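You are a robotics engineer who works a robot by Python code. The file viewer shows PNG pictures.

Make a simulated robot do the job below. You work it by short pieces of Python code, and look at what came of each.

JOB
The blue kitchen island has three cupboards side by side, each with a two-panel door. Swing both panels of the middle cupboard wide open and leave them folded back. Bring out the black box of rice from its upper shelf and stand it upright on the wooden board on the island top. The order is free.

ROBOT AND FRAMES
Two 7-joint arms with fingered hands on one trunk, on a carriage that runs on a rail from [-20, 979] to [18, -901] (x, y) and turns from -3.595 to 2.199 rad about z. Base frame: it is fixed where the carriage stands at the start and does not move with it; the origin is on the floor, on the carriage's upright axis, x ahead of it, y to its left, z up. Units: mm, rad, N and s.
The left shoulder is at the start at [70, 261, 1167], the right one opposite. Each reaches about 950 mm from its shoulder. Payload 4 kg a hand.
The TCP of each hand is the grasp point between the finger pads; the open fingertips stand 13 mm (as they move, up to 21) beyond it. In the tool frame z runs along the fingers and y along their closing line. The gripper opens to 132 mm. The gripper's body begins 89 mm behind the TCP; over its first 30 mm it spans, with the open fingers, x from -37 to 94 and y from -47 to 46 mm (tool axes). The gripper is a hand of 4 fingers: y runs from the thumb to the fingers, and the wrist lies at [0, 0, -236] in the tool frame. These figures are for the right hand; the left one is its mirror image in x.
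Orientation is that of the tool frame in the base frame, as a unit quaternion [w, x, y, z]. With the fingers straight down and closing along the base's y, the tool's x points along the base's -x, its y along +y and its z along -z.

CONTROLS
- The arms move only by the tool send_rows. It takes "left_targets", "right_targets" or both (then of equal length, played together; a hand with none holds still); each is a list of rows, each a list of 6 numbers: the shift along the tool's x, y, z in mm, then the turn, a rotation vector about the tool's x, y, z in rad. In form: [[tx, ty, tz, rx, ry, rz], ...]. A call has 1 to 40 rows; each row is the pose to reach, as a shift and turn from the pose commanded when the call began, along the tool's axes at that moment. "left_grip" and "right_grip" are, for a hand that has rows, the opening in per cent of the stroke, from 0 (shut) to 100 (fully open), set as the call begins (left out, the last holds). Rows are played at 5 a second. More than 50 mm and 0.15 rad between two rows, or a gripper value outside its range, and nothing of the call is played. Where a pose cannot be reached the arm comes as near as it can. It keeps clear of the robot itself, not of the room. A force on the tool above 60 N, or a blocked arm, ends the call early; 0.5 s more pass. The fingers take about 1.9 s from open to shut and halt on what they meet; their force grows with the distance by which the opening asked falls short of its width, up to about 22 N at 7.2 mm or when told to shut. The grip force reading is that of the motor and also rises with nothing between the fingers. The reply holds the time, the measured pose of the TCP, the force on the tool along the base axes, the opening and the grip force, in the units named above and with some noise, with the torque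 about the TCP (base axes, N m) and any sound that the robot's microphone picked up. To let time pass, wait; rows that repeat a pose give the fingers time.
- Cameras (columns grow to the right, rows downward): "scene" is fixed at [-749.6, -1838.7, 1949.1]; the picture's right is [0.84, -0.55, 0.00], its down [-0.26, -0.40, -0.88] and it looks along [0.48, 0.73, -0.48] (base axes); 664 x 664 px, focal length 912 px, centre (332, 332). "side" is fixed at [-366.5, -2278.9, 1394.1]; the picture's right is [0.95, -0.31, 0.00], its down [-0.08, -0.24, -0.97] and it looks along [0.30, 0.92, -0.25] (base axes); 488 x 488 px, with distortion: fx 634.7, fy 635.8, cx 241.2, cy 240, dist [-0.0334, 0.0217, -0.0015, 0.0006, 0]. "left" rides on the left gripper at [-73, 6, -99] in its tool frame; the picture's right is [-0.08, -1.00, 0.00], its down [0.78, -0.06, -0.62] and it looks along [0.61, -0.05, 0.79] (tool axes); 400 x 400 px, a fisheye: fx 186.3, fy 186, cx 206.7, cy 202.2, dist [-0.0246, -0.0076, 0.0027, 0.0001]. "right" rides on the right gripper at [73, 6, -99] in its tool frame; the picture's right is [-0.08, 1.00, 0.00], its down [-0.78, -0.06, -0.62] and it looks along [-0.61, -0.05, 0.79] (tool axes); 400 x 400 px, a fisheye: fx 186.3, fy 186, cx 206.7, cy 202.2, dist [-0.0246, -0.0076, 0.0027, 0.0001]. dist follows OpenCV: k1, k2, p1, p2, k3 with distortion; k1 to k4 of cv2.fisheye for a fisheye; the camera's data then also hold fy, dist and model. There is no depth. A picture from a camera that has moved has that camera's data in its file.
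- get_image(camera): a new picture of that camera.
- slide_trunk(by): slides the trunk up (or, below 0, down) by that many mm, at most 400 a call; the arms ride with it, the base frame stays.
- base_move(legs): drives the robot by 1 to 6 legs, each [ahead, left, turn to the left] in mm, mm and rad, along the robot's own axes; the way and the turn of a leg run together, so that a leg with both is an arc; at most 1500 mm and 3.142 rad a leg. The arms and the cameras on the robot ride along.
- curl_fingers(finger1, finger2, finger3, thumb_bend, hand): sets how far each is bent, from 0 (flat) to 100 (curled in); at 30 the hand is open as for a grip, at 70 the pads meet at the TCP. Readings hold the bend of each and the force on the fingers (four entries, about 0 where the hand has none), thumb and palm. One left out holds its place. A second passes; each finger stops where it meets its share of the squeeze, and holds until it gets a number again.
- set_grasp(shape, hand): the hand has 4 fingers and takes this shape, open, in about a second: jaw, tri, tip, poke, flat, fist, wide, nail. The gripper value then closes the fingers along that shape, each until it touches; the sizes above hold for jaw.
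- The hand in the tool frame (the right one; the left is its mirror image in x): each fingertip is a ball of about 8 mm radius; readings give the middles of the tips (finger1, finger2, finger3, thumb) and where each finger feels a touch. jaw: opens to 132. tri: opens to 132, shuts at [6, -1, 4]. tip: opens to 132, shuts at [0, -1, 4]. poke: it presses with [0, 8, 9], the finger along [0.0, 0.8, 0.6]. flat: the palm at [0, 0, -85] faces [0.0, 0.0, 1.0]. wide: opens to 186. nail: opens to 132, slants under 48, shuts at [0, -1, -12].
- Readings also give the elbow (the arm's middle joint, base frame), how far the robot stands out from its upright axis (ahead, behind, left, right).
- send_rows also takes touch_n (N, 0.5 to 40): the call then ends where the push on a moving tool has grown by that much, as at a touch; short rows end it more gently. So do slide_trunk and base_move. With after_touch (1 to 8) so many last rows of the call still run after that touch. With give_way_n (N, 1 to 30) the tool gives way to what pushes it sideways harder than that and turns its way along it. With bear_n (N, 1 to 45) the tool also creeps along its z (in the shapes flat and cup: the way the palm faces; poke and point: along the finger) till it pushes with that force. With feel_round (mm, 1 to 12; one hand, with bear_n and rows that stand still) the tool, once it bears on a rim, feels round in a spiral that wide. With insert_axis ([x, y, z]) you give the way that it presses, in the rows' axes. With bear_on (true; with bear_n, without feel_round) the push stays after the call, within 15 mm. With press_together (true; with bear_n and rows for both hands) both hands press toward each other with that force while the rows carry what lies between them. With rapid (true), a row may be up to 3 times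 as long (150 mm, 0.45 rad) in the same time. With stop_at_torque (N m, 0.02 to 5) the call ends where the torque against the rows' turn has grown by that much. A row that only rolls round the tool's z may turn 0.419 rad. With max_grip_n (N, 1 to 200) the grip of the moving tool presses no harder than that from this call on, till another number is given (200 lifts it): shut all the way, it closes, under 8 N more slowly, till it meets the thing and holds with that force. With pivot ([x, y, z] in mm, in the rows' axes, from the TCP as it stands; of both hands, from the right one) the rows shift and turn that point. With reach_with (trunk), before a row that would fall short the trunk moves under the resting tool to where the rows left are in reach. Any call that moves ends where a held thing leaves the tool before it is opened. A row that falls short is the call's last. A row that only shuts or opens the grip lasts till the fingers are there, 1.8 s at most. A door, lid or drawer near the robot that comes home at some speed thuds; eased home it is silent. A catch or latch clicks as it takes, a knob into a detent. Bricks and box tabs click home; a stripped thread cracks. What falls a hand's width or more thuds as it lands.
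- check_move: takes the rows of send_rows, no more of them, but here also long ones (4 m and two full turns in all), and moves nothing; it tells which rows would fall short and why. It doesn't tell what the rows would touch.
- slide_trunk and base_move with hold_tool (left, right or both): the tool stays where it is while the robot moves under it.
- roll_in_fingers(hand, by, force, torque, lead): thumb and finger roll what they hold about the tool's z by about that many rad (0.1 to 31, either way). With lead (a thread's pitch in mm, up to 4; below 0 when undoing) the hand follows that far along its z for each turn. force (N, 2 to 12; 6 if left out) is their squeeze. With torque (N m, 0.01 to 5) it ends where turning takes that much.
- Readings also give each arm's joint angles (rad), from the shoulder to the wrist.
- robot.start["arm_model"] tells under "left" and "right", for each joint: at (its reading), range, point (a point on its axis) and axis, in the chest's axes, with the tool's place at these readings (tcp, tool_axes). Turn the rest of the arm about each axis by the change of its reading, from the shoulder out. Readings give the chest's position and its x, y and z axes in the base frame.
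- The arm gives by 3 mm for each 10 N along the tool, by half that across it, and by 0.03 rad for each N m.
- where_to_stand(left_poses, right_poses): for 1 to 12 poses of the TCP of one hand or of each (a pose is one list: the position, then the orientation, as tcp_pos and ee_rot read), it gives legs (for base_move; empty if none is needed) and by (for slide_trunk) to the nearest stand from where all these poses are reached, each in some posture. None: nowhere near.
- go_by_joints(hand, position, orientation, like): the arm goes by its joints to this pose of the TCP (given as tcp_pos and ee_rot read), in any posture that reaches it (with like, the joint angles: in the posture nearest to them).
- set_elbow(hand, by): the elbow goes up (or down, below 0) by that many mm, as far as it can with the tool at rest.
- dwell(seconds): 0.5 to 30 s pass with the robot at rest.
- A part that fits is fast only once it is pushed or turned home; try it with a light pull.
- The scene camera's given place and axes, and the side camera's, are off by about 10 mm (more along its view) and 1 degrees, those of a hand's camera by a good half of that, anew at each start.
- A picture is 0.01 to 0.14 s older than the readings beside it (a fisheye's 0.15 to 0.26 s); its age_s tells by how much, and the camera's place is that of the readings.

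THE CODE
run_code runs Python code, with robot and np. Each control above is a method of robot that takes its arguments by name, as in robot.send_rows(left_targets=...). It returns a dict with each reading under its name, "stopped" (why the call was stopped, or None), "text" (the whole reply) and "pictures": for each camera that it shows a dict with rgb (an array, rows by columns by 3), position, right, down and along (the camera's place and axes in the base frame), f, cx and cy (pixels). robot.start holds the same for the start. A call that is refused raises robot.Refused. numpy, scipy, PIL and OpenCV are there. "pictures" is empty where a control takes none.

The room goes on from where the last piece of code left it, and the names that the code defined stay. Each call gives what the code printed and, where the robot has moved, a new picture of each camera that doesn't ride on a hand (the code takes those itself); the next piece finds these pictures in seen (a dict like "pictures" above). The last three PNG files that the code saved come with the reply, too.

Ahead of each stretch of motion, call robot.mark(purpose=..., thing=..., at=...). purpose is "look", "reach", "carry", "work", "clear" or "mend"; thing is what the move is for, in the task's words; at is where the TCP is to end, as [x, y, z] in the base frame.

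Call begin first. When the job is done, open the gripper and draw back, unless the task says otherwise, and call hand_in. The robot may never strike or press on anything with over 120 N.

Request:
begin()

```text
The code runs in /workdir/runs/start0.
t: 0.0
left_tcp_pos: [330.9, -46.2, 806.1]
left_ee_rot: [0.0, 0.0, 1.0, 0.0]
left_force: [0.7, -0.2, 1.1]
left_torque: [0.01, -0.03, 0.0]
left_opening: 131.7
left_gripper_force: 0.1
left_shape: jaw
left_bend: [30.0, 30.0, 30.0, 30.0]
left_finger forces: [0.0, 0.1, 0.0, 0.0, 0.1, 0.1]
left_fingertips: [[-23.5, 74.1, 4.8], [0.1, 73.7, 4.2], [23.9, 74.3, 4.6], [0.1, -75.7, 3.7]]
left_joint angles: [1.157, 0.124, -1.522, 1.864, -1.967, 1.682, 0.138]
left_elbow: [414.7, 275.9, 1015.6]
right_tcp_pos: [334.9, -520.4, 791.9]
right_ee_rot: [-0.001, 0.0, 1.0, 0.0]
right_force: [0.9, 0.2, -0.3]
right_torque: [0.01, 0.05, 0.03]
right_opening: 131.9
right_gripper_force: 0.1
right_shape: jaw
right_bend: [30.0, 30.0, 30.0, 30.0]
right_finger forces: [0.0, 0.0, 0.1, 0.0, 0.0, 0.1]
right_fingertips: [[23.3, 73.9, 4.6], [0.2, 73.9, 4.9], [-22.8, 73.7, 6.1], [-0.5, -74.7, 3.9]]
right_joint angles: [-0.29, 2.0, -0.56, 2.334, 1.244, -0.667, -0.712]
right_elbow: [136.9, -608.4, 1293.7]
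trunk travel left (down, up): [-645.0, 295.0]
robot x, y, heading: [2.1, -0.8, 0.004]
stands out: [487.0, 218.0, 1191.0, 1113.0]
chest position: [-0.6, 0.8, 1167.4]
chest axes: [[1.0, 0.0, 0.0], [0.0, 1.0, 0.0], [0.0, 0.0, 1.0]]
at 0 s; pictures: scene, side
```

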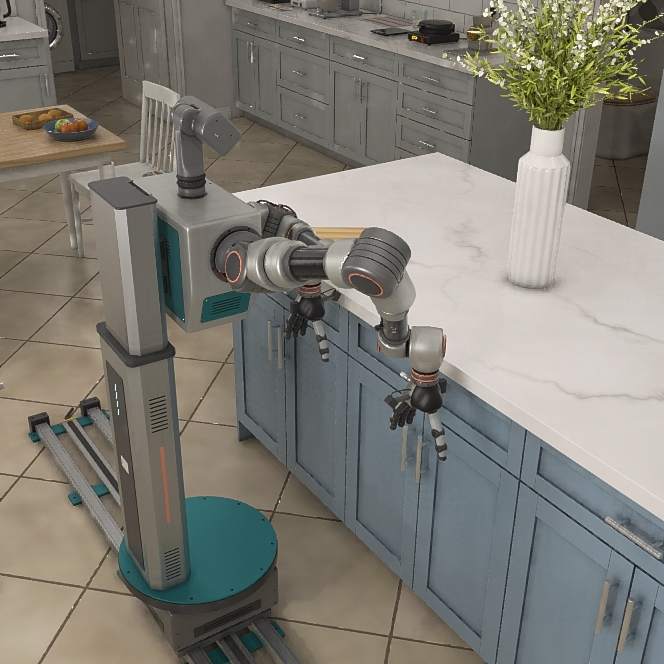

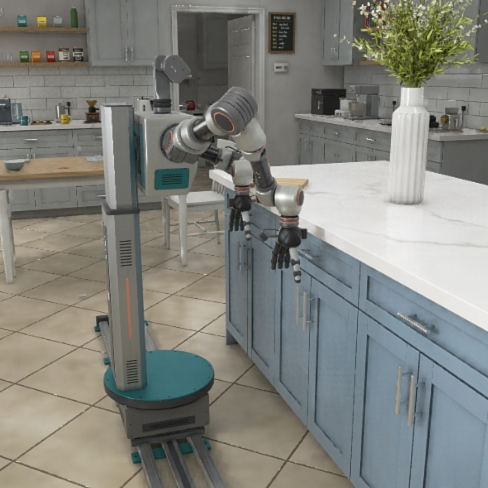

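```python
import numpy as np, json
from PIL import Image
print(robot.start.keys())
for k,v in robot.start.items():
    if k not in('pictures','text'): print(k, v)
for k,v in robot.start['pictures'].items():
    print(k,{a:b for a,b in v.items() if a!='rgb'})
print([m for m in dir(robot) if not m.startswith('_')])
L=robot.get_image(camera='left'); R=robot.get_image(camera='right')
print(L.keys())
for r in (L,R):
  for k,v in r['pictures'].items():
    print(k,{a:b for a,b in v.items() if a!='rgb'})
    Image.fromarray(v['rgb']).resize((1000,1000),Image.LANCZOS).save(k+'0.png')
Image.fromarray(robot.start['pictures']['scene']['rgb']).resize((1328,1328),Image.LANCZOS).save('scene0.png')
```

```text
dict_keys(['stopped', 'text', 't', 'left_tcp_pos', 'left_ee_rot', 'left_force', 'left_torque', 'left_opening', 'left_gripper_force', 'left_shape', 'left_bend', 'left_finger forces', 'left_fingertips', 'left_joint angles', 'left_elbow', 'right_tcp_pos', 'right_ee_rot', 'right_force', 'right_torque', 'right_opening', 'right_gripper_force', 'right_shape', 'right_bend', 'right_finger forces', 'right_fingertips', 'right_joint angles', 'right_elbow', 'trunk travel left (down, up)', 'robot x, y, heading', 'stands out', 'chest position', 'chest axes', 'pictures', 'arm_model'])
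stopped None
t 0.0
left_tcp_pos [330.9, -46.2, 806.1]
left_ee_rot [0.0, 0.0, 1.0, 0.0]
left_force [0.7, -0.2, 1.1]
left_torque [0.01, -0.03, 0.0]
left_opening 131.7
left_gripper_force 0.1
left_shape jaw
left_bend [30.0, 30.0, 30.0, 30.0]
left_finger forces [0.0, 0.1, 0.0, 0.0, 0.1, 0.1]
left_fingertips [[-23.5, 74.1, 4.8], [0.1, 73.7, 4.2], [23.9, 74.3, 4.6], [0.1, -75.7, 3.7]]
left_joint angles [1.157, 0.124, -1.522, 1.864, -1.967, 1.682, 0.138]
left_elbow [414.7, 275.9, 1015.6]
right_tcp_pos [334.9, -520.4, 791.9]
right_ee_rot [-0.001, 0.0, 1.0, 0.0]
right_force [0.9, 0.2, -0.3]
right_torque [0.01, 0.05, 0.03]
right_opening 131.9
right_gripper_force 0.1
right_shape jaw
right_bend [30.0, 30.0, 30.0, 30.0]
right_finger forces [0.0, 0.0, 0.1, 0.0, 0.0, 0.1]
right_fingertips [[23.3, 73.9, 4.6], [0.2, 73.9, 4.9], [-22.8, 73.7, 6.1], [-0.5, -74.7, 3.9]]
right_joint angles [-0.29, 2.0, -0.56, 2.334, 1.244, -0.667, -0.712]
right_elbow [136.9, -608.4, 1293.7]
trunk travel left (down, up) [-645.0, 295.0]
robot x, y, heading [2.1, -0.8, 0.004]
stands out [487.0, 218.0, 1191.0, 1113.0]
chest position [-0.6, 0.8, 1167.4]
chest axes [[1.0, 0.0, 0.0], [0.0, 1.0, 0.0], [0.0, 0.0, 1.0]]
arm_model {'left': {'at': [1.15646, 0.12392, -1.52228, 1.86401, -1.96734, 1.68162, 0.13736], 'range': [[-1.15192, 2.96706], [-0.40143, 2.56563], [-2.56563, 2.56563], [0.03491, 2.51327], [-2.86234, 2.86234], [-2.00713, 2.00713], [-3.00197, 3.00197]], 'point': [[70.0, 187.9, 0.0], [70.0, 261.0, 0.0], [171.5, 274.8, -44.6], [412.6, 276.0, -149.0], [426.7, 166.6, -149.4], [332.1, -45.7, -124.6], [332.1, -45.7, -179.6]], 'axis': [[0.0, -1.0, 0.0], [0.4026, 0.0, 0.9154], [-0.9084, -0.1236, 0.3995], [-0.3966, -0.0481, -0.9167], [0.1356, 0.9846, -0.1103], [0.9906, -0.1365, -0.0001], [0.0001, -0.0003, 1.0]], 'slides':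 [False, False, False, False, False, False, False], 'tcp': [332.1, -45.7, -360.9], 'tool_axes': [[-1.0, -0.0004, 0.0001], [-0.0004, 1.0, 0.0003], [-0.0001, 0.0003, -1.0]]}, 'right': {'at': [-0.28903, 2.00067, -0.56095, 2.33385, 1.24407, -0.66759, -0.71244], 'range': [[-1.15192, 2.96706], [-0.40143, 2.56563], [-2.56563, 2.56563], [0.03491, 2.51327], [-2.86234, 2.86234], [-2.00713, 2.00713], [-3.00197, 3.00197]], 'point': [[70.0, -188.0, 0.0], [70.0, -261.1, 0.0], [83.3, -362.7, 44.7], [135.4, -606.7, 126.8], [195.5, -582.6, 37.5], [335.4, -519.8, -139.0], [335.4, -519.8, -194.0]], 'axis': [[0.0, -1.0, 0.0], [-0.9585, 0.0, 0.2851], [0.1188, -0.909, 0.3995], [0.7293, 0.3529, 0.5861], [0.4048, 0.4681, -0.7855], [0.7565, -0.654, 0.0002], [-0.0001, -0.0003, -1.0]], 'slides': [False, False, False, False, False, False, False], 'tcp': [335.4, -519.8, -375.3], 'tool_axes': [[-1.0, 0.0005, 0.0001], [0.0005, 1.0, -0.0003], [-0.0001, -0.0003, -1.0]]}}
scene {'position': array([ -749.6, -1838.7,  1949.1]), 'right': array([ 0.8377, -0.5461,  0.    ]), 'down': array([-0.2633, -0.404 , -0.876 ]), 'along': array([ 0.4784,  0.7339, -0.4822]), 'f': 912.2, 'cx': 332.0, 'cy': 332.0, 'age_s': 0.123}
right {'position': array([ 262.1, -514. ,  890.1]), 'right': array([ 0.0781,  0.997 , -0.0017]), 'down': array([ 0.7848, -0.0605,  0.6168]), 'along': array([ 0.6148, -0.0496, -0.7871]), 'f': 186.3, 'cx': 206.7, 'cy': 202.2, 'fy': 186.0, 'dist': array([-0.0246, -0.0076,  0.0027,  0.0001]), 'model': 'fisheye', 'age_s': 0.186}
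left {'position': array([405.9, -40.5, 904.4]), 'right': array([ 0.0763, -0.9971, -0.0011]), 'down': array([-0.7851, -0.0607,  0.6164]), 'along': array([-0.6147, -0.0462, -0.7874]), 'f': 186.3, 'cx': 206.7, 'cy': 202.2, 'fy': 186.0, 'dist': array([-0.0246, -0.0076,  0.0027,  0.0001]), 'model': 'fisheye', 'age_s': 0.177}
side {'position': array([ -366.5, -2278.9,  1394.1]), 'right': array([ 0.9513, -0.3082,  0.    ]), 'down': array([-0.0775, -0.2393, -0.9678]), 'along': array([ 0.2983,  0.9207, -0.2515]), 'f': 634.7, 'cx': 241.2, 'cy': 240.0, 'fy': 635.8, 'dist': array([-0.0334,  0.0217, -0.0015,  0.0006,  0.    ]), 'model': 'radial', 'age_s': 0.119}
['Refused', 'start']
dict_keys(['stopped', 'text', 'taken', 'pictures'])
left {'position': array([405.9, -40.5, 904.4]), 'right': array([ 0.0763, -0.9971, -0.0011]), 'down': array([-0.7851, -0.0607,  0.6164]), 'along': array([-0.6147, -0.0462, -0.7874]), 'f': 186.3, 'cx': 206.7, 'cy': 202.2, 'fy': 186.0, 'dist': array([-0.0246, -0.0076,  0.0027,  0.0001]), 'model': 'fisheye', 'age_s': 0.177}
right {'position': array([ 262.1, -514. ,  890.1]), 'right': array([ 0.0781,  0.997 , -0.0017]), 'down': array([ 0.7848, -0.0605,  0.6168]), 'along': array([ 0.6148, -0.0496, -0.7871]), 'f': 186.3, 'cx': 206.7, 'cy': 202.2, 'fy': 186.0, 'dist': array([-0.0246, -0.0076,  0.0027,  0.0001]), 'model': 'fisheye', 'age_s': 0.186}
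at 0 s; pictures: left0.png, right0.png, scene0.png
```

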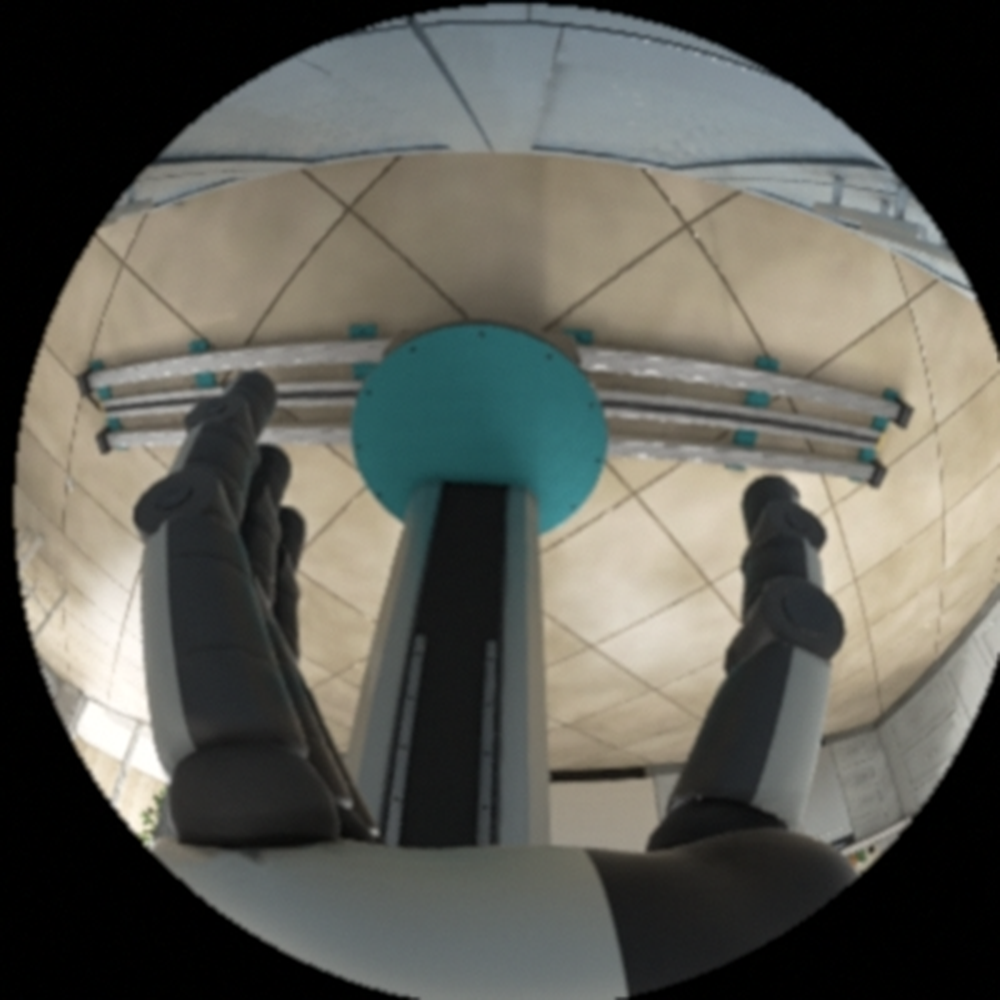

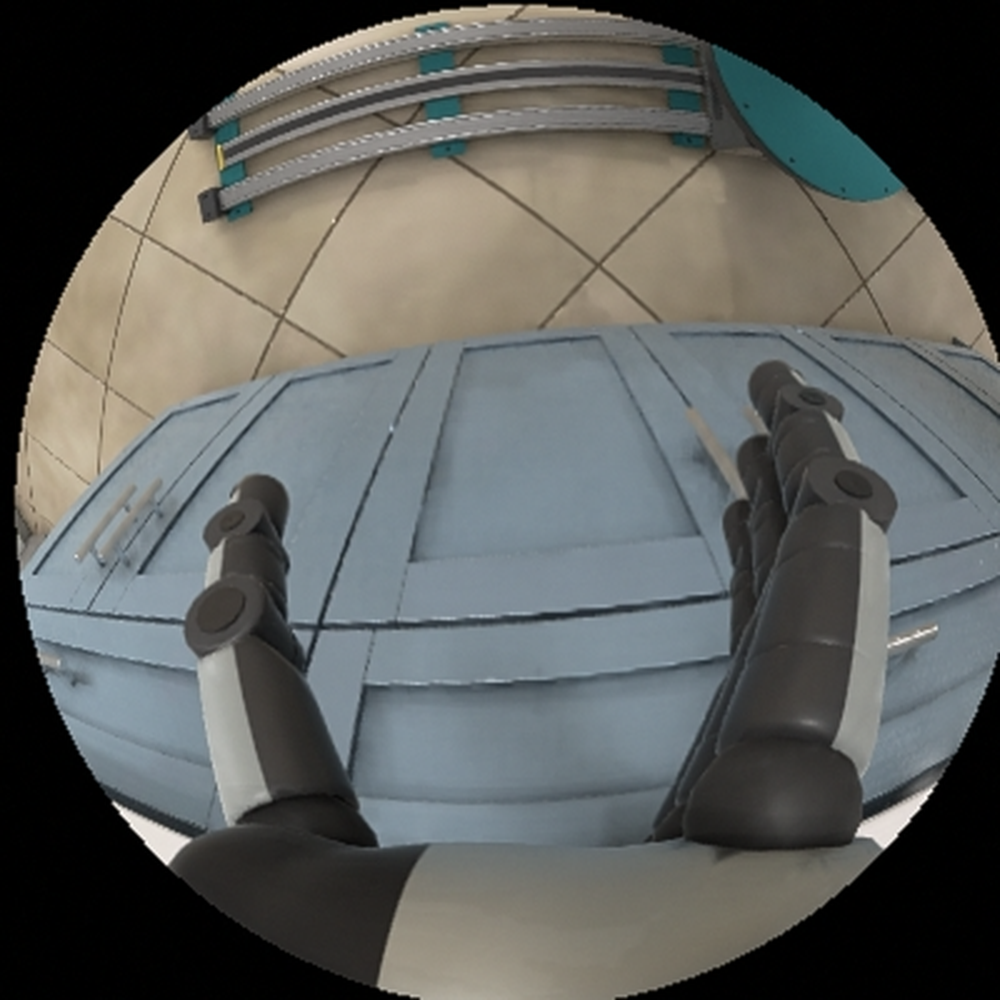

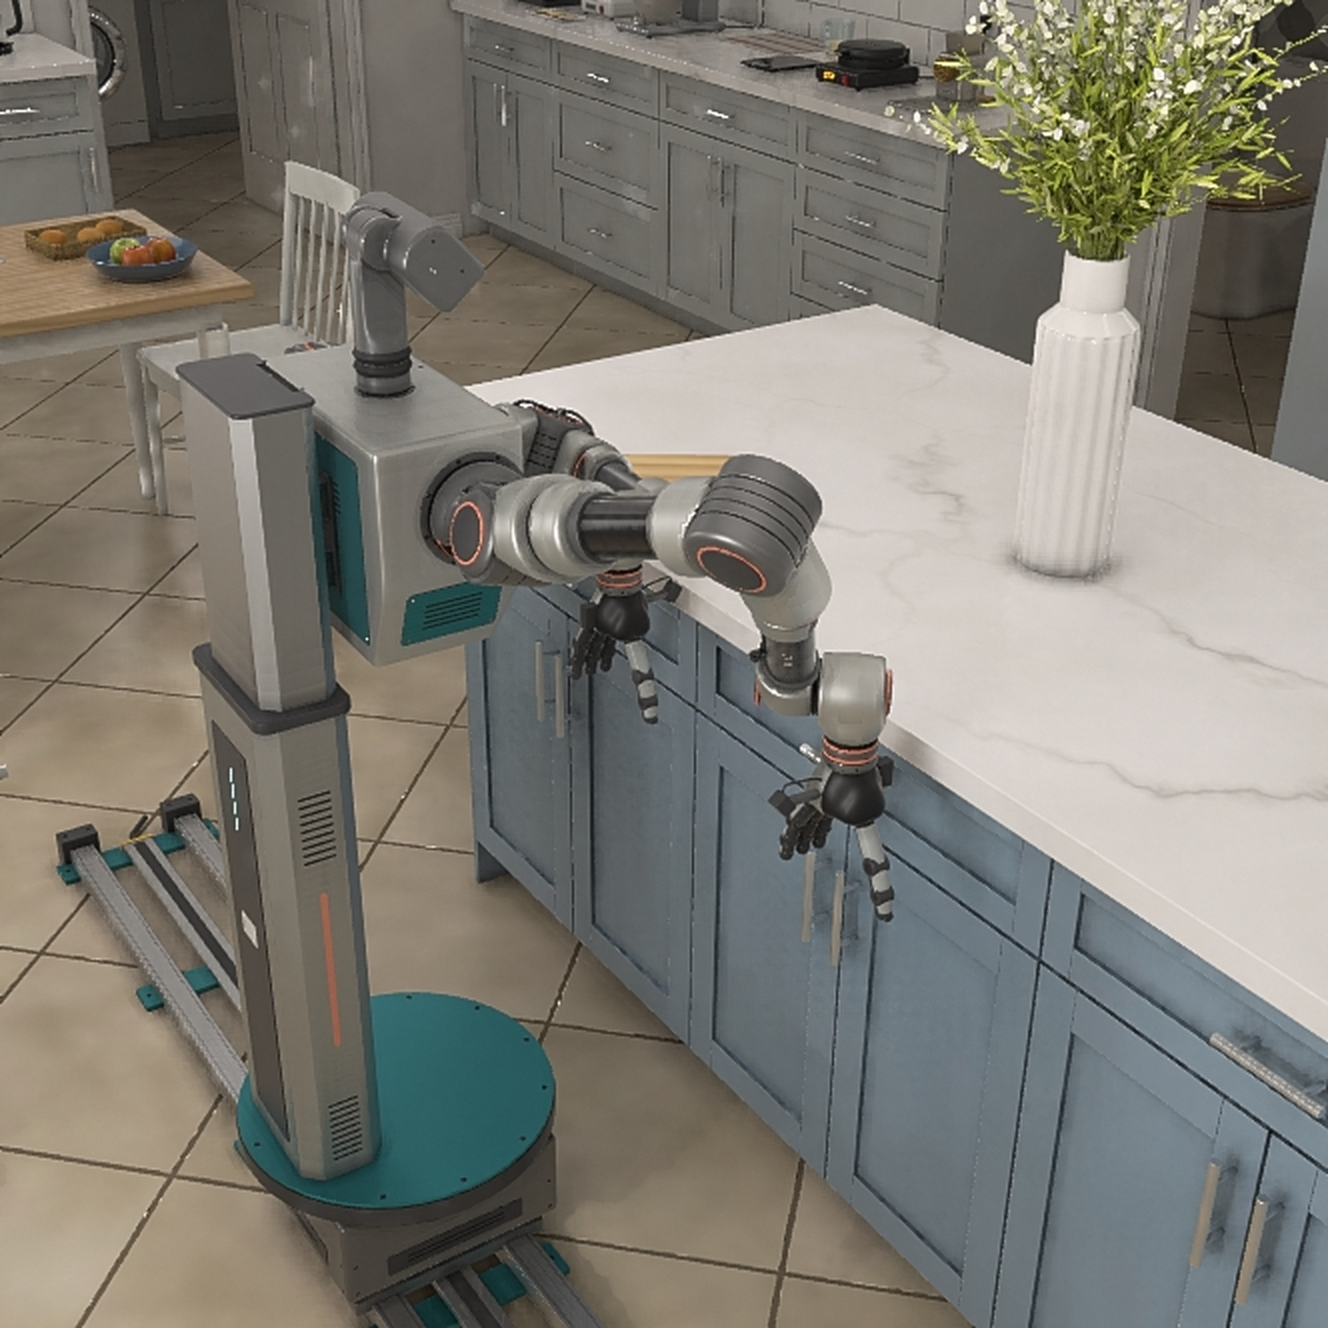

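```python
import cv2
from PIL import ImageDraw
from scipy.spatial.transform import Rotation as Rot
np.set_printoptions(precision=3,suppress=True,linewidth=160)
def grab(cam,n=1):
    ps=[robot.get_image(camera=cam)['pictures'][cam] for _ in range(n)]
    p=dict(ps[-1]); p['rgb']=np.mean([q['rgb'].astype(float) for q in ps],0).round().astype(np.uint8)
    for k in ('position','right','down','along'): p[k]=np.mean([q[k] for q in ps],0)
    return p
def camR(p):
    M=np.array([p['right'],p['down'],p['along']],float).T
    U,_,Vt=np.linalg.svd(M); return U@Vt
def Kof(p): return np.array([[p['f'],0,p['cx']],[0,p.get('fy',p['f']),p['cy']],[0,0,1.]])
def ray(p,uv):
    uv=np.array(uv,float).reshape(-1,1,2)
    m=p.get('model')
    if m=='fisheye':
        x=(uv[:,0,0]-p['cx'])/p['f']; y=(uv[:,0,1]-p['cy'])/p['fy']; td=np.hypot(x,y)+1e-12; k=p['dist']; t=td.copy()
        for _ in range(20): t=td/(1+k[0]*t**2+k[1]*t**4+k[2]*t**6+k[3]*t**8)
        d=np.stack([np.sin(t)*x/td,np.sin(t)*y/td,np.cos(t)],1)
    else:
        n=cv2.undistortPoints(uv,Kof(p),np.array(p['dist'],float) if m=='radial' else None)[:,0]
        d=np.c_[n,np.ones(len(n))]
    d=d@camR(p).T; d/=np.linalg.norm(d,axis=1,keepdims=True)
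    return d[0] if len(d)==1 else d
def proj(p,X):
    X=np.array(X,float).reshape(-1,3); c=(X-p['position'])@camR(p); m=p.get('model')
    if m=='fisheye':
        r=np.hypot(c[:,0],c[:,1])+1e-12; t=np.arctan2(r,c[:,2]); k=p['dist']; td=t*(1+k[0]*t**2+k[1]*t**4+k[2]*t**6+k[3]*t**8)
        uv=np.c_[p['f']*td*c[:,0]/r+p['cx'],p['fy']*td*c[:,1]/r+p['cy']]
    else:
        uv=cv2.projectPoints(c,np.zeros(3),np.zeros(3),Kof(p),np.array(p['dist'],float) if m=='radial' else None)[0][:,0]
    return uv[0] if len(uv)==1 else uv
def tri(obs):
    A=np.zeros((3,3));b=np.zeros(3)
    for p,uv in obs:
        d=ray(p,uv);M=np.eye(3)-np.outer(d,d);A+=M;b+=M@p['position']
    X=np.linalg.solve(A,b)
    return X,[float(np.linalg.norm(np.cross(X-p['position'],ray(p,uv)))) for p,uv in obs]
def onplane(p,uv,ax,val):
    d=ray(p,uv); return p['position']+d*(val-p['position'][ax])/d[ax]
def crop(p,box,s,name,grid=20,pts=None,gain=None):
    x0,y0,x1,y1=box
    a=p['rgb']
    if gain: a=(255*np.clip((a/255.)**gain,0,1)).astype(np.uint8)
    im=Image.fromarray(a).crop(box).resize(((x1-x0)*s,(y1-y0)*s),Image.BICUBIC)
    d=ImageDraw.Draw(im)
    if grid:
        for x in range((x0+grid-1)//grid*grid,x1,grid):
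            X=(x-x0+.5)*s; d.line([(X,0),(X,8)],fill=(255,0,0)); d.text((X+2,8),str(x),fill=(255,0,0))
            for y in range((y0+grid-1)//grid*grid,y1,grid):
                Y=(y-y0+.5)*s; d.line([(X-2,Y),(X+2,Y)],fill=(255,0,0)); d.line([(X,Y-2),(X,Y+2)],fill=(255,0,0))
        for y in range((y0+grid-1)//grid*grid,y1,grid):
            Y=(y-y0+.5)*s; d.line([(0,Y),(8,Y)],fill=(255,0,0)); d.text((10,Y-5),str(y),fill=(255,0,0))
    if pts is not None:
        for u,v in np.array(pts).reshape(-1,2):
            X=(u-x0+.5)*s;Y=(v-y0+.5)*s; d.ellipse([X-3,Y-3,X+3,Y+3],outline=(0,255,0))
    im.save(name); return im
S0=grab('scene',6); D0=grab('side',6); R0=grab('right',6); L0=grab('left',4)
crop(S0,(220,270,560,664),3,'a.png'); crop(D0,(200,160,460,488),4,'b.png'); crop(R0,(0,100,400,360),3,'c.png')
```

```text
at 0 s; pictures: a.png, b.png, c.png
```

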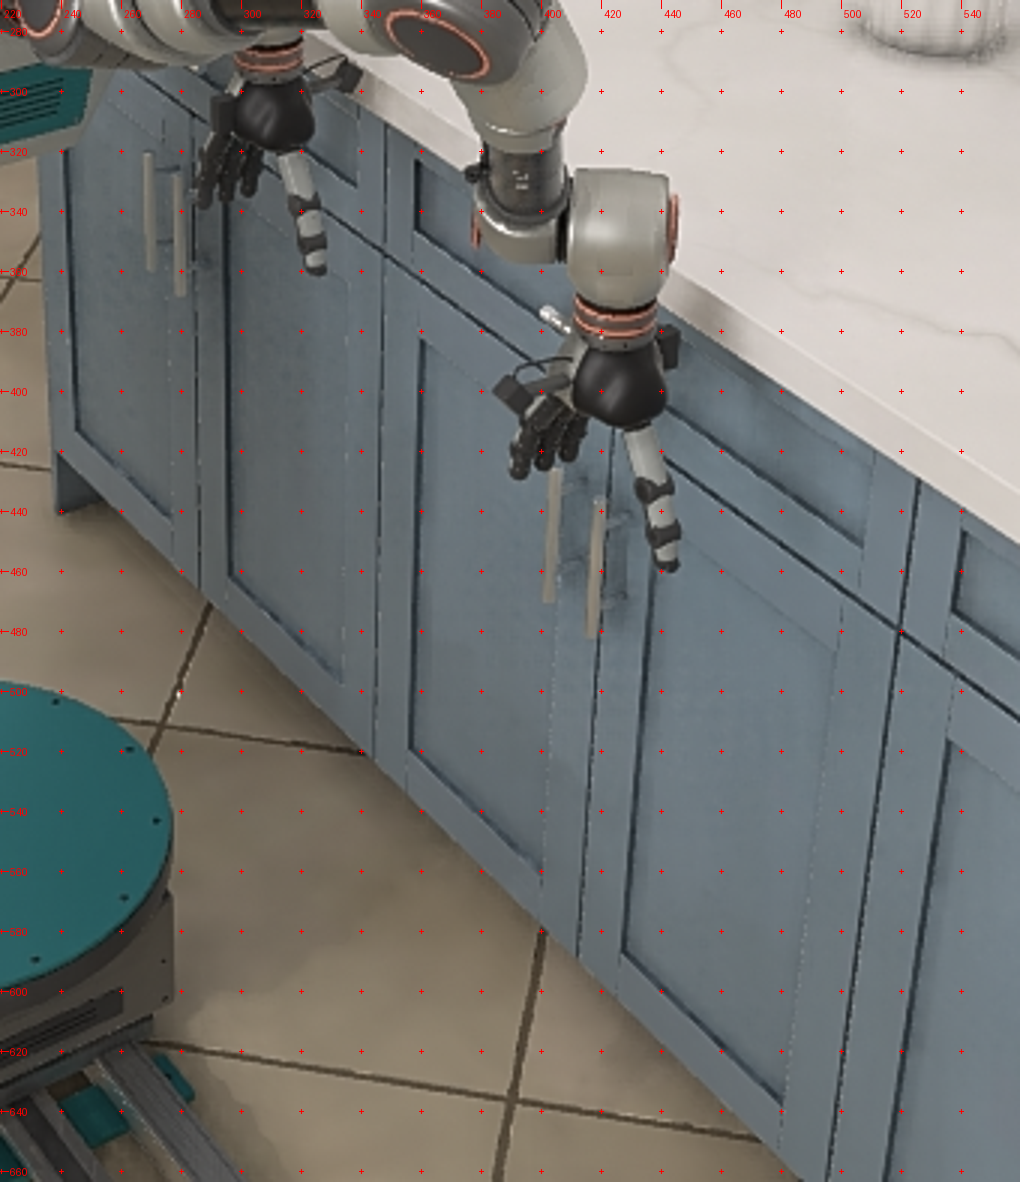

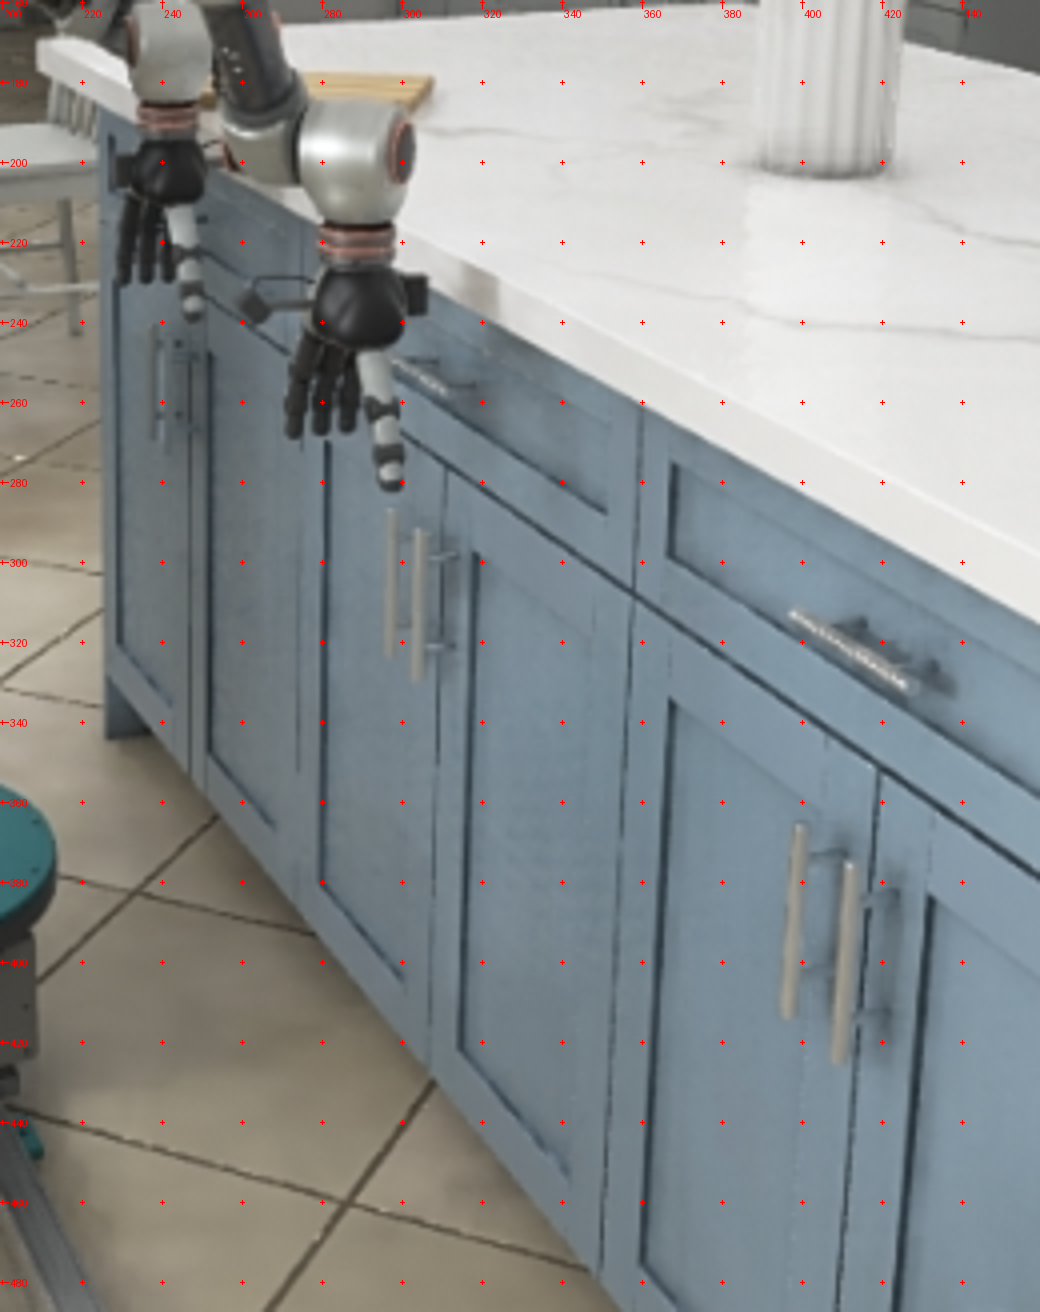

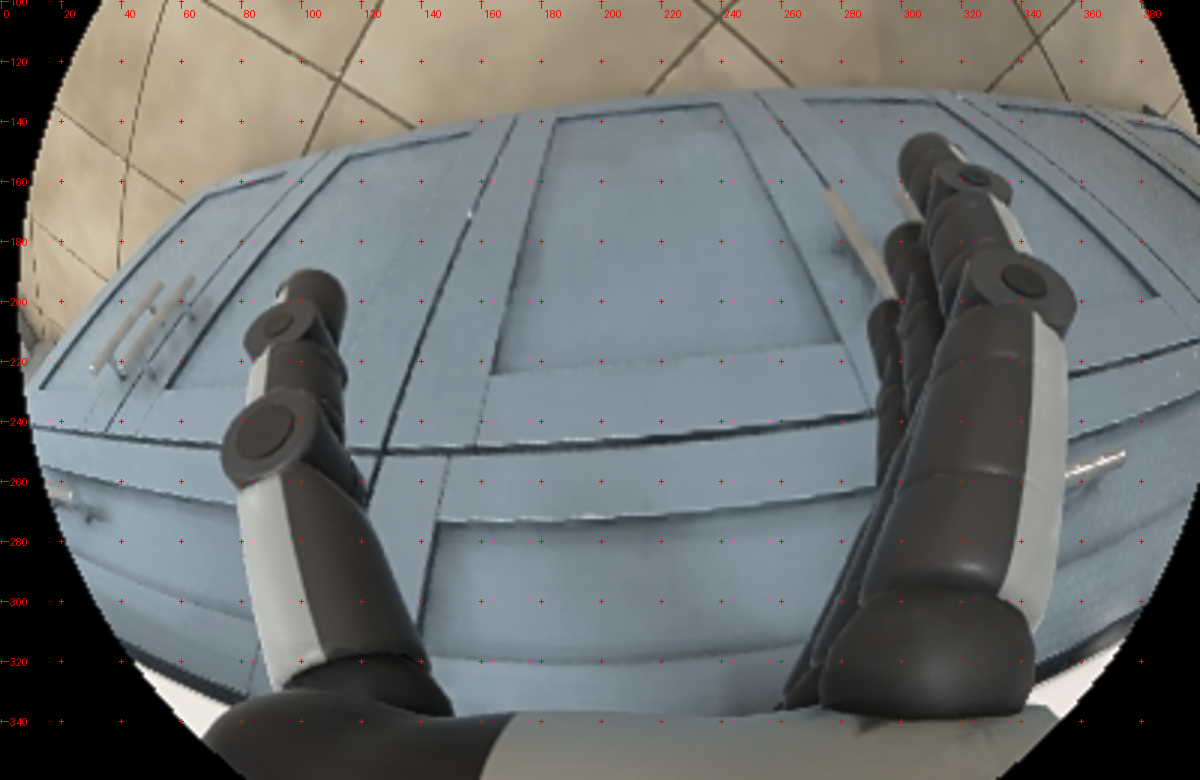

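```python
crop(S0,(370,400,530,500),7,'a.png',grid=10); crop(D0,(260,240,430,430),6,'b.png',grid=10); crop(S0,(540,480,664,664),6,'c.png',grid=10)
print(tri([(S0,(519.5,480)),(D0,(358,308)),(R0,(127.5,250))]))
print(tri([(S0,(416.7,481.5)),(D0,(303.5,329.5)),(R0,(275.5,163))]))
print(tri([(S0,(402.5,470)),(D0,(296.7,323.5)),(R0,(298,162))]))
print(tri([(S0,(412,589)),(D0,(306.5,427)),(R0,(252,130))]))
for X in [(335.4,-595.1,788),(311.6,-446.5,787),(330.8,-121.9,802.4),(307,27.9,801.5)]:
    print(proj(S0,X),proj(D0,X),proj(R0,X))
```

```text
(array([ 509.42 , -689.018,  695.354]), [30.592287286910654, 25.169584988618436, 8.74750975153144])
(array([ 460.126, -381.34 ,  510.963]), [30.806272596739575, 29.065376142878886, 15.158716546211155])
(array([ 456.043, -325.844,  514.542]), [31.418059807857613, 28.449818937341366, 17.387329302715948])
(array([ 497.601, -346.143,   96.639]), [35.7411257143169, 32.580219246638976, 13.398972485117403])
[437.251 436.923] [290.559 282.961] [109.64  201.493]
[388.183 408.909] [266.159 270.05 ] [312.339 159.583]
[319.289 342.381] [240.804 240.674] [443.5   187.955]
[281.595 321.879] [223.172 232.123] [458.722 178.063]
at 0 s; pictures: a.png, b.png, c.png
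```

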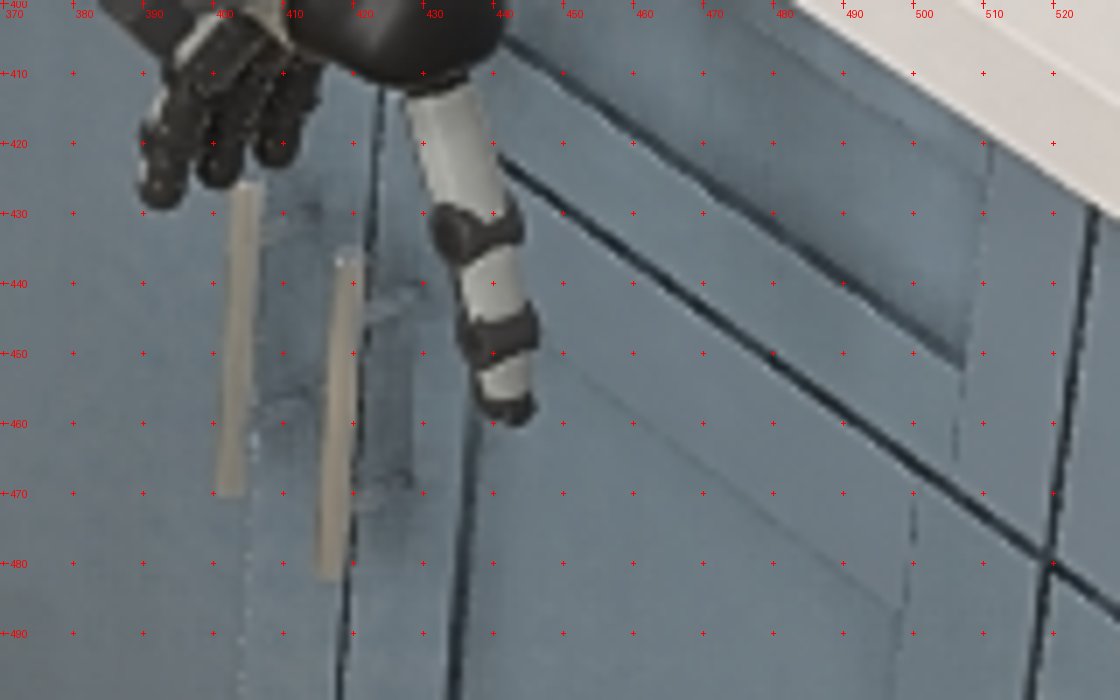

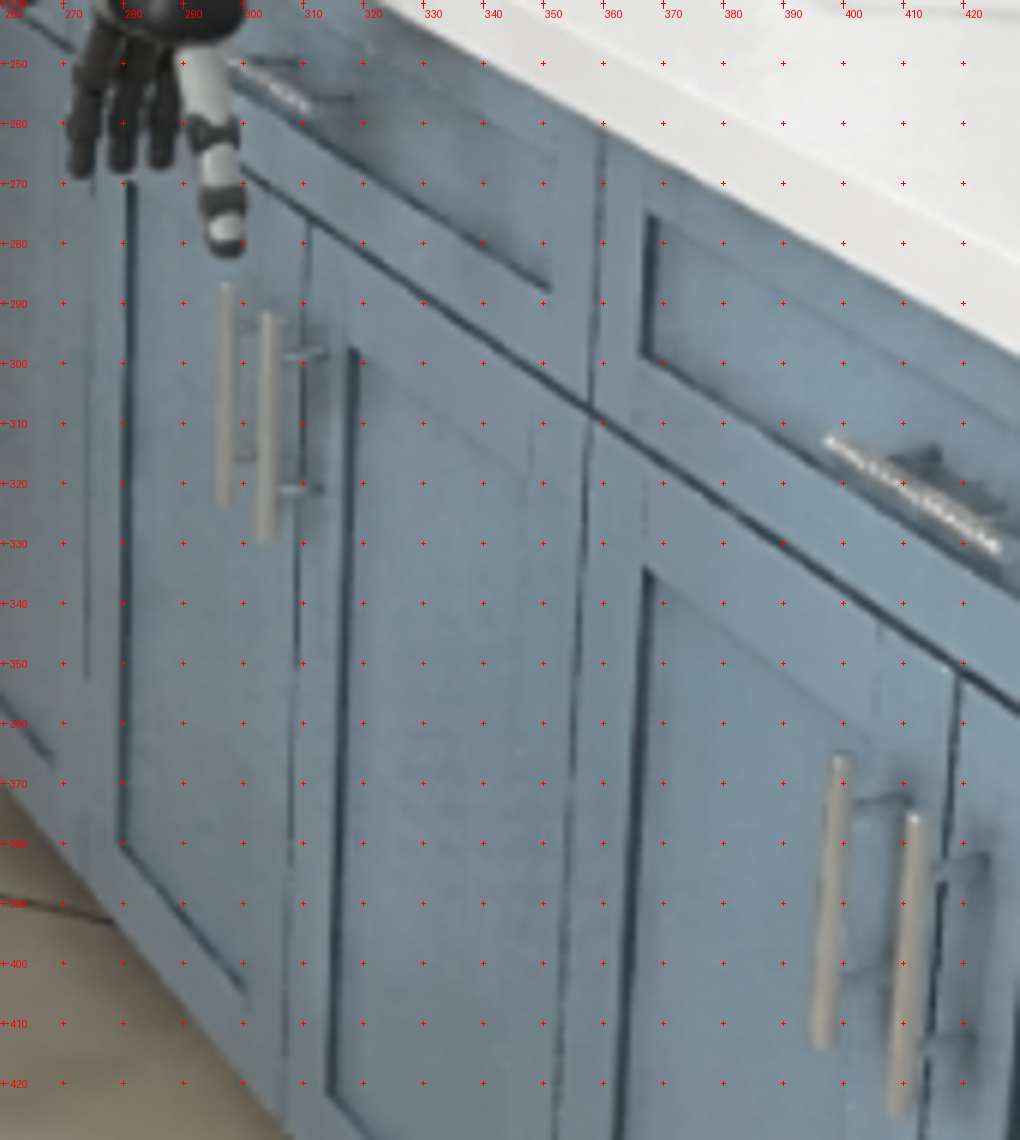

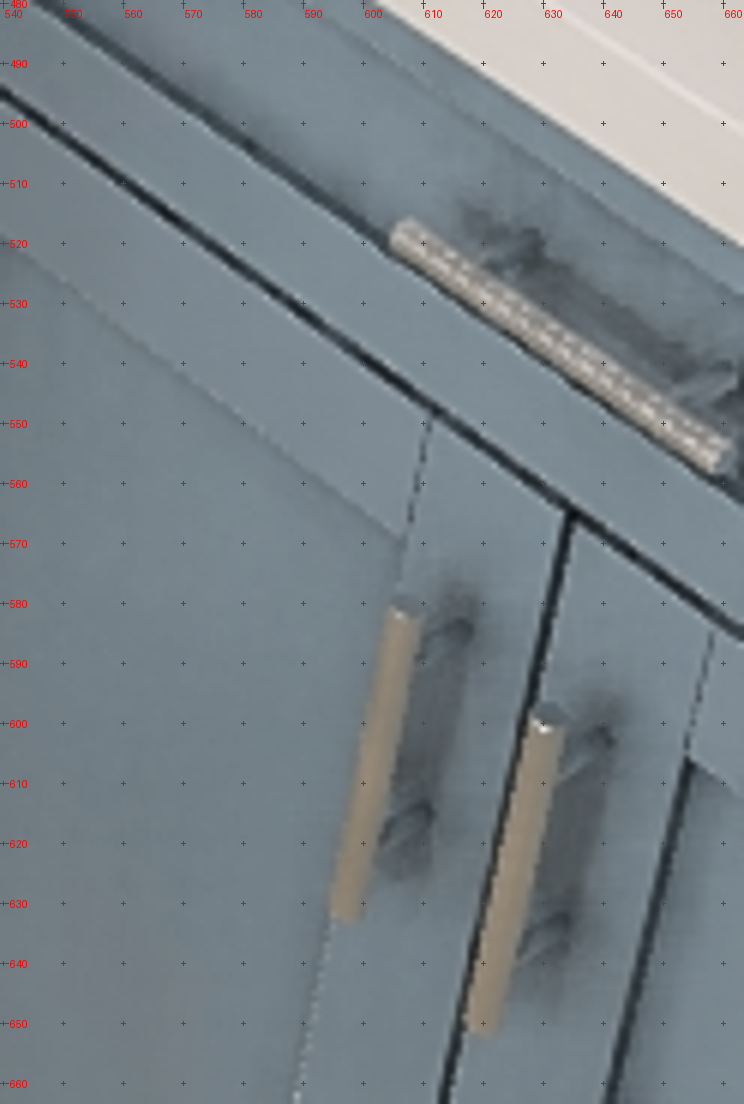

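```python
from scipy.optimize import least_squares
def adj(p,d):
    q=dict(p); Rm=Rot.from_rotvec(d[3:6]).as_matrix()@camR(p)
    q['position']=np.array(p['position'])+d[:3]; q['right'],q['down'],q['along']=Rm.T; return q
names=['X0','Y0','psi','W','zt','zb','hv','hu','hzt','hzb','fw']
g0=np.array([500,-350,.02,340,700,100,30,35,650,510,60.])
def isl(g,u,v,z):
    c,s=np.cos(g[2]),np.sin(g[2]); return np.array([g[0]+c*u-s*v,g[1]+s*u+c*v,z])
def feats(g):
    X0,Y0,psi,W,zt,zb,hv,hu,hzt,hzb,fw=g; I=lambda *a:isl(g,*a)
    return [
    (I(0,-W,zt),dict(S=(519.2,480),D=(358,308),R=(127.5,250))),
    (I(0,W,zt),dict(S=(347.5,353.5))),
    (I(0,0,zt),dict(D=(311.2,276))),
    (I(0,-2*W,zt),dict(S=(634.7,564.7),D=(419.2,351.5),R=(35,243.5))),
    (I(0,0,zb),dict(S=(412,589),D=(306.5,427),R=(252,130))),
    (I(0,-W,zb),dict(D=(349.5,479),R=(171.5,138))),
    (I(0,W,zb),dict(S=(343.7,522),R=(317,130))),
    (I(0,2*W,zb),dict(S=(285.7,466),D=(247,354))),
    (I(-hu,-hv,hzb),dict(S=(416.7,481.3),D=(303.5,329.5),R=(275.7,163.5))),
    (I(-hu,hv,hzb),dict(S=(402.5,469.5),D=(296.7,323.5),R=(298,162.5))),
    (I(-hu,-hv,hzt),dict(S=(419.3,436),D=(304.5,291.5))),
    (I(-hu,hv,hzt),dict(S=(404.8,424.7),D=(297.3,286.5))),
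    (I(-hu,-2*W-hv,hzb),dict(S=(619.7,650.5),D=(409,424.7),R=(53,194))),
    (I(-hu,-2*W+hv,hzb),dict(S=(597.2,631.5),D=(396.3,413.7),R=(63.5,191.5))),
    (I(-hu,-2*W-hv,hzt),dict(S=(630.7,599),D=(412,375.3),R=(31,223))),
    (I(-hu,-2*W+hv,hzt),dict(S=(606.5,580.3),D=(399.5,365.5),R=(40,222))),
    (I(-hu,2*W-hv,hzb),dict(S=(279.7,367.5))),
    (I(-hu,2*W+hv,hzb),dict(S=(270,359))),
    (I(0,-W+fw,zt-fw),dict(S=(498,487),D=(347.3,319),R=(163.5,224))),
    (I(0,-fw,zt-fw),dict(D=(317.5,297.5),R=(280,213.5))),
    (np.array((335.4,-595.1,788)),dict(S=(442.3,457),D=(297,279.3))),
    (np.array((311.6,-446.5,787)),dict(S=(392.7,426.3),D=(272.8,266.7))),
    (np.array((334.7,-446.5,787)),dict(S=(401,423.3),D=(279.7,266))),
    (np.array((357.7,-446.7,786)),dict(S=(409,420.3),D=(286.2,265.5))),
    (np.array((330.8,-121.9,802.4)),dict(S=(325,358.3),D=(247.5,237.5))),
    (np.array((307,27.9,801.5)),dict(S=(287.5,336.3),D=(230.3,228.3))),
    ]
def res(x):
    g=x[:11]; cams=dict(S=adj(S0,x[11:17]),D=adj(D0,x[17:23]),R=adj(R0,x[23:29])); r=[]
    for X,o in feats(g):
        for k,uv in o.items(): r+=list((proj(cams[k],X)-uv)/0.7)
    for i,(a,b) in enumerate([(12,.017),(12,.017),(4,.008)]):
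        r+=list(x[11+6*i:14+6*i]/a)+list(x[14+6*i:17+6*i]/b)
    return np.array(r)
sol=least_squares(res,np.r_[g0,np.zeros(18)],x_scale=np.r_[[10,10,.01]+[10]*8,([10]*3+[.01]*3)*3],loss='soft_l1')
x=sol.x; cov=np.linalg.inv(sol.jac.T@sol.jac)
for n,a,s in zip(names,x,np.sqrt(np.diag(cov))): print(n,round(a,4),round(s,4))
print(x[11:].reshape(3,6)); print(np.round(res(x)*.7,1))
G=x[:11].copy(); dS=x[11:17].copy(); dD=x[17:23].copy(); dR=x[23:29].copy()
Sc=adj(S0,dS); Dc=adj(D0,dD)
crop(S0,(220,140,460,300),5,'a.png',grid=10); crop(D0,(200,150,340,220),8,'b.png',grid=10)
```

```text
X0 492.8478 2.8257
Y0 -337.8488 4.0893
psi 0.0279 0.004
W 332.1643 1.7947
zt 705.1535 2.4749
zb 109.6304 5.755
hv 29.7354 0.6123
hu 37.79 1.1095
hzt 660.4065 2.6384
hzb 520.1037 3.1929
fw 57.8007 0.957
[[-8.978 18.783 30.101 -0.006 -0.015  0.007]
 [ 7.753 -9.701 -0.818 -0.003  0.003  0.016]
 [ 4.849  4.99   0.134 -0.001  0.003 -0.013]]
[-1.4 -0.5 -1.  -0.2  0.8 -1.1  0.9  1.8 -0.4 -0.3  1.2  1.4  1.   0.5 -0.4  0.2 -1.2 -2.4 -0.  -0.1 -0.6 -0.2 -1.1 -0.6  4.  -0.6 -0.  -0.3 -0.4 -0.1  1.4
  0.9  1.1  1.  -1.1 -0.5 -0.3 -0.1 -0.1  0.1 -1.2 -0.5 -0.3 -0.2  0.3  0.1 -0.3  0.  -0.4  0.1 -0.6 -0.  -0.1 -0.2 -0.1 -0.6 -0.1  0.3  0.5 -0.2 -0.  -0.2
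  0.1  0.   0.1  0.1  0.7  0.4  0.8 -0.  -0.5 -0.2  1.4  1.1  0.3 -0.2 -0.6  0.3  1.   1.6  0.9  1.9 -0.6 -0.6 -0.2 -0.1  0.2  0.4 -0.1 -0.9 -0.5  0.4 -0.4
 -1.1 -0.   0.3  0.3  0.1  0.  -0.   0.1  0.1 -0.1  0.   0.2  0.6  0.   0.2 -0.3 -0.9  0.5 -0.1 -0.4 -0.5  0.3  0.6 -0.5  1.1  1.8 -0.2 -0.6  0.3  0.5 -0.6
 -0.  -0.1  0.1  0.7  0.8  0.9  0.  -0.1  0.3 -1.2]
at 0 s; pictures: a.png, b.png
```

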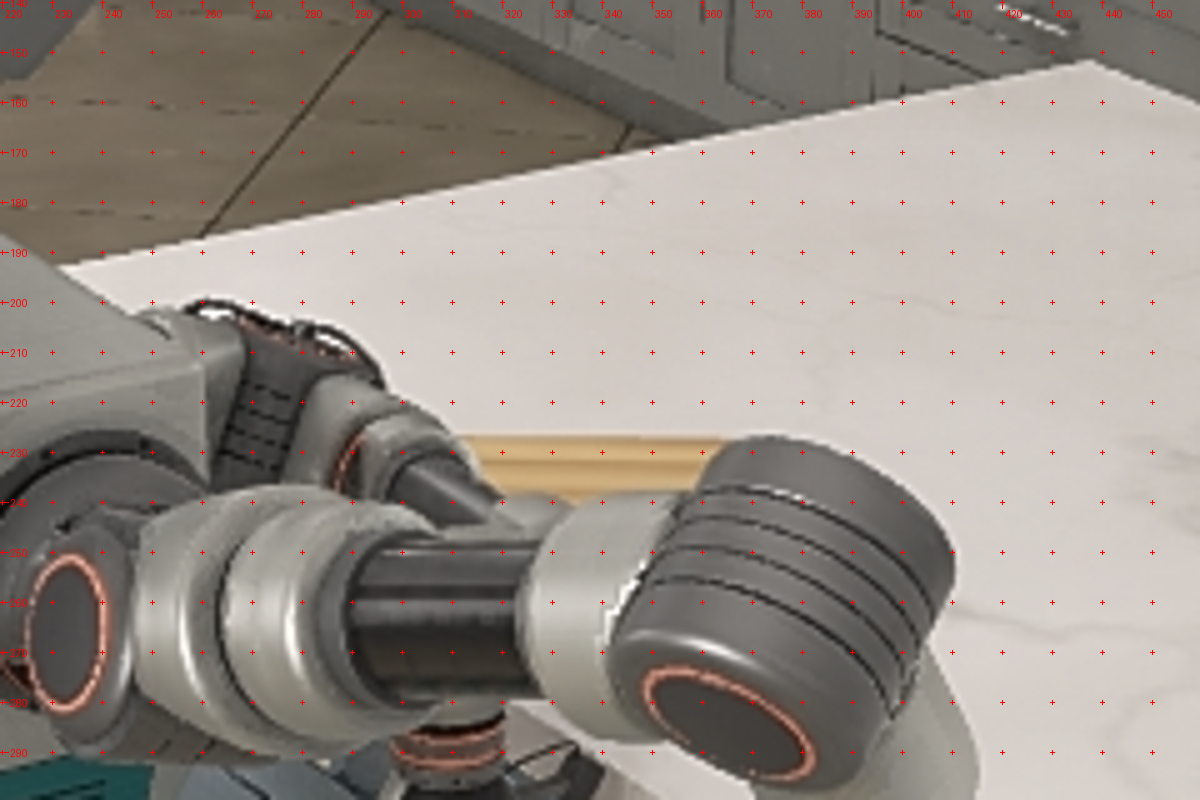

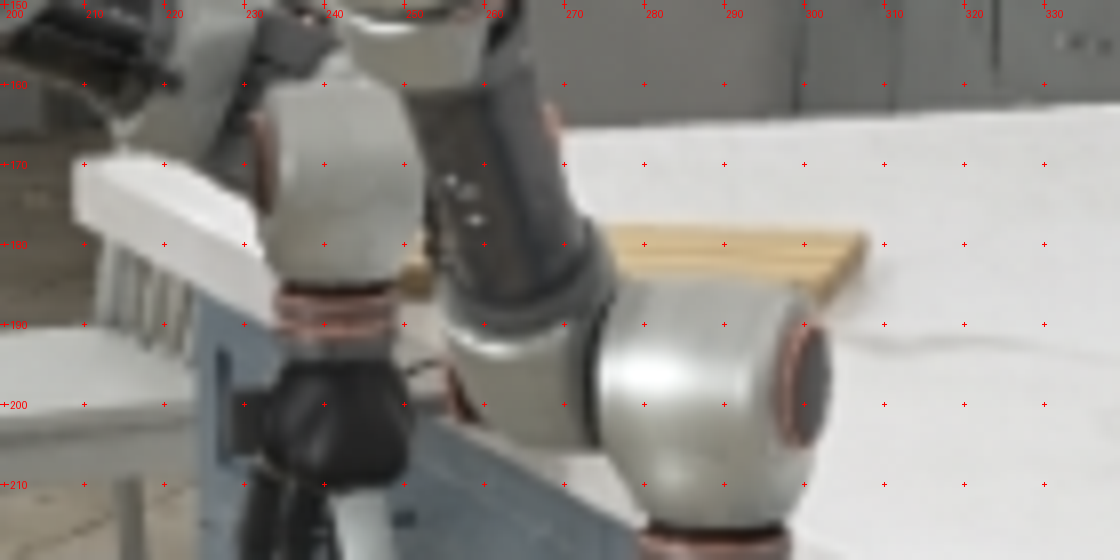

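```python
crop(S0,(100,480,320,664),5,'a.png',grid=10,gain=.7); crop(D0,(90,330,250,488),7,'b.png',grid=10,gain=.7); crop(L0,(100,90,300,240),6,'c.png',grid=10,gain=.7)
```

```text
at 0 s; pictures: a.png, b.png, c.png
```

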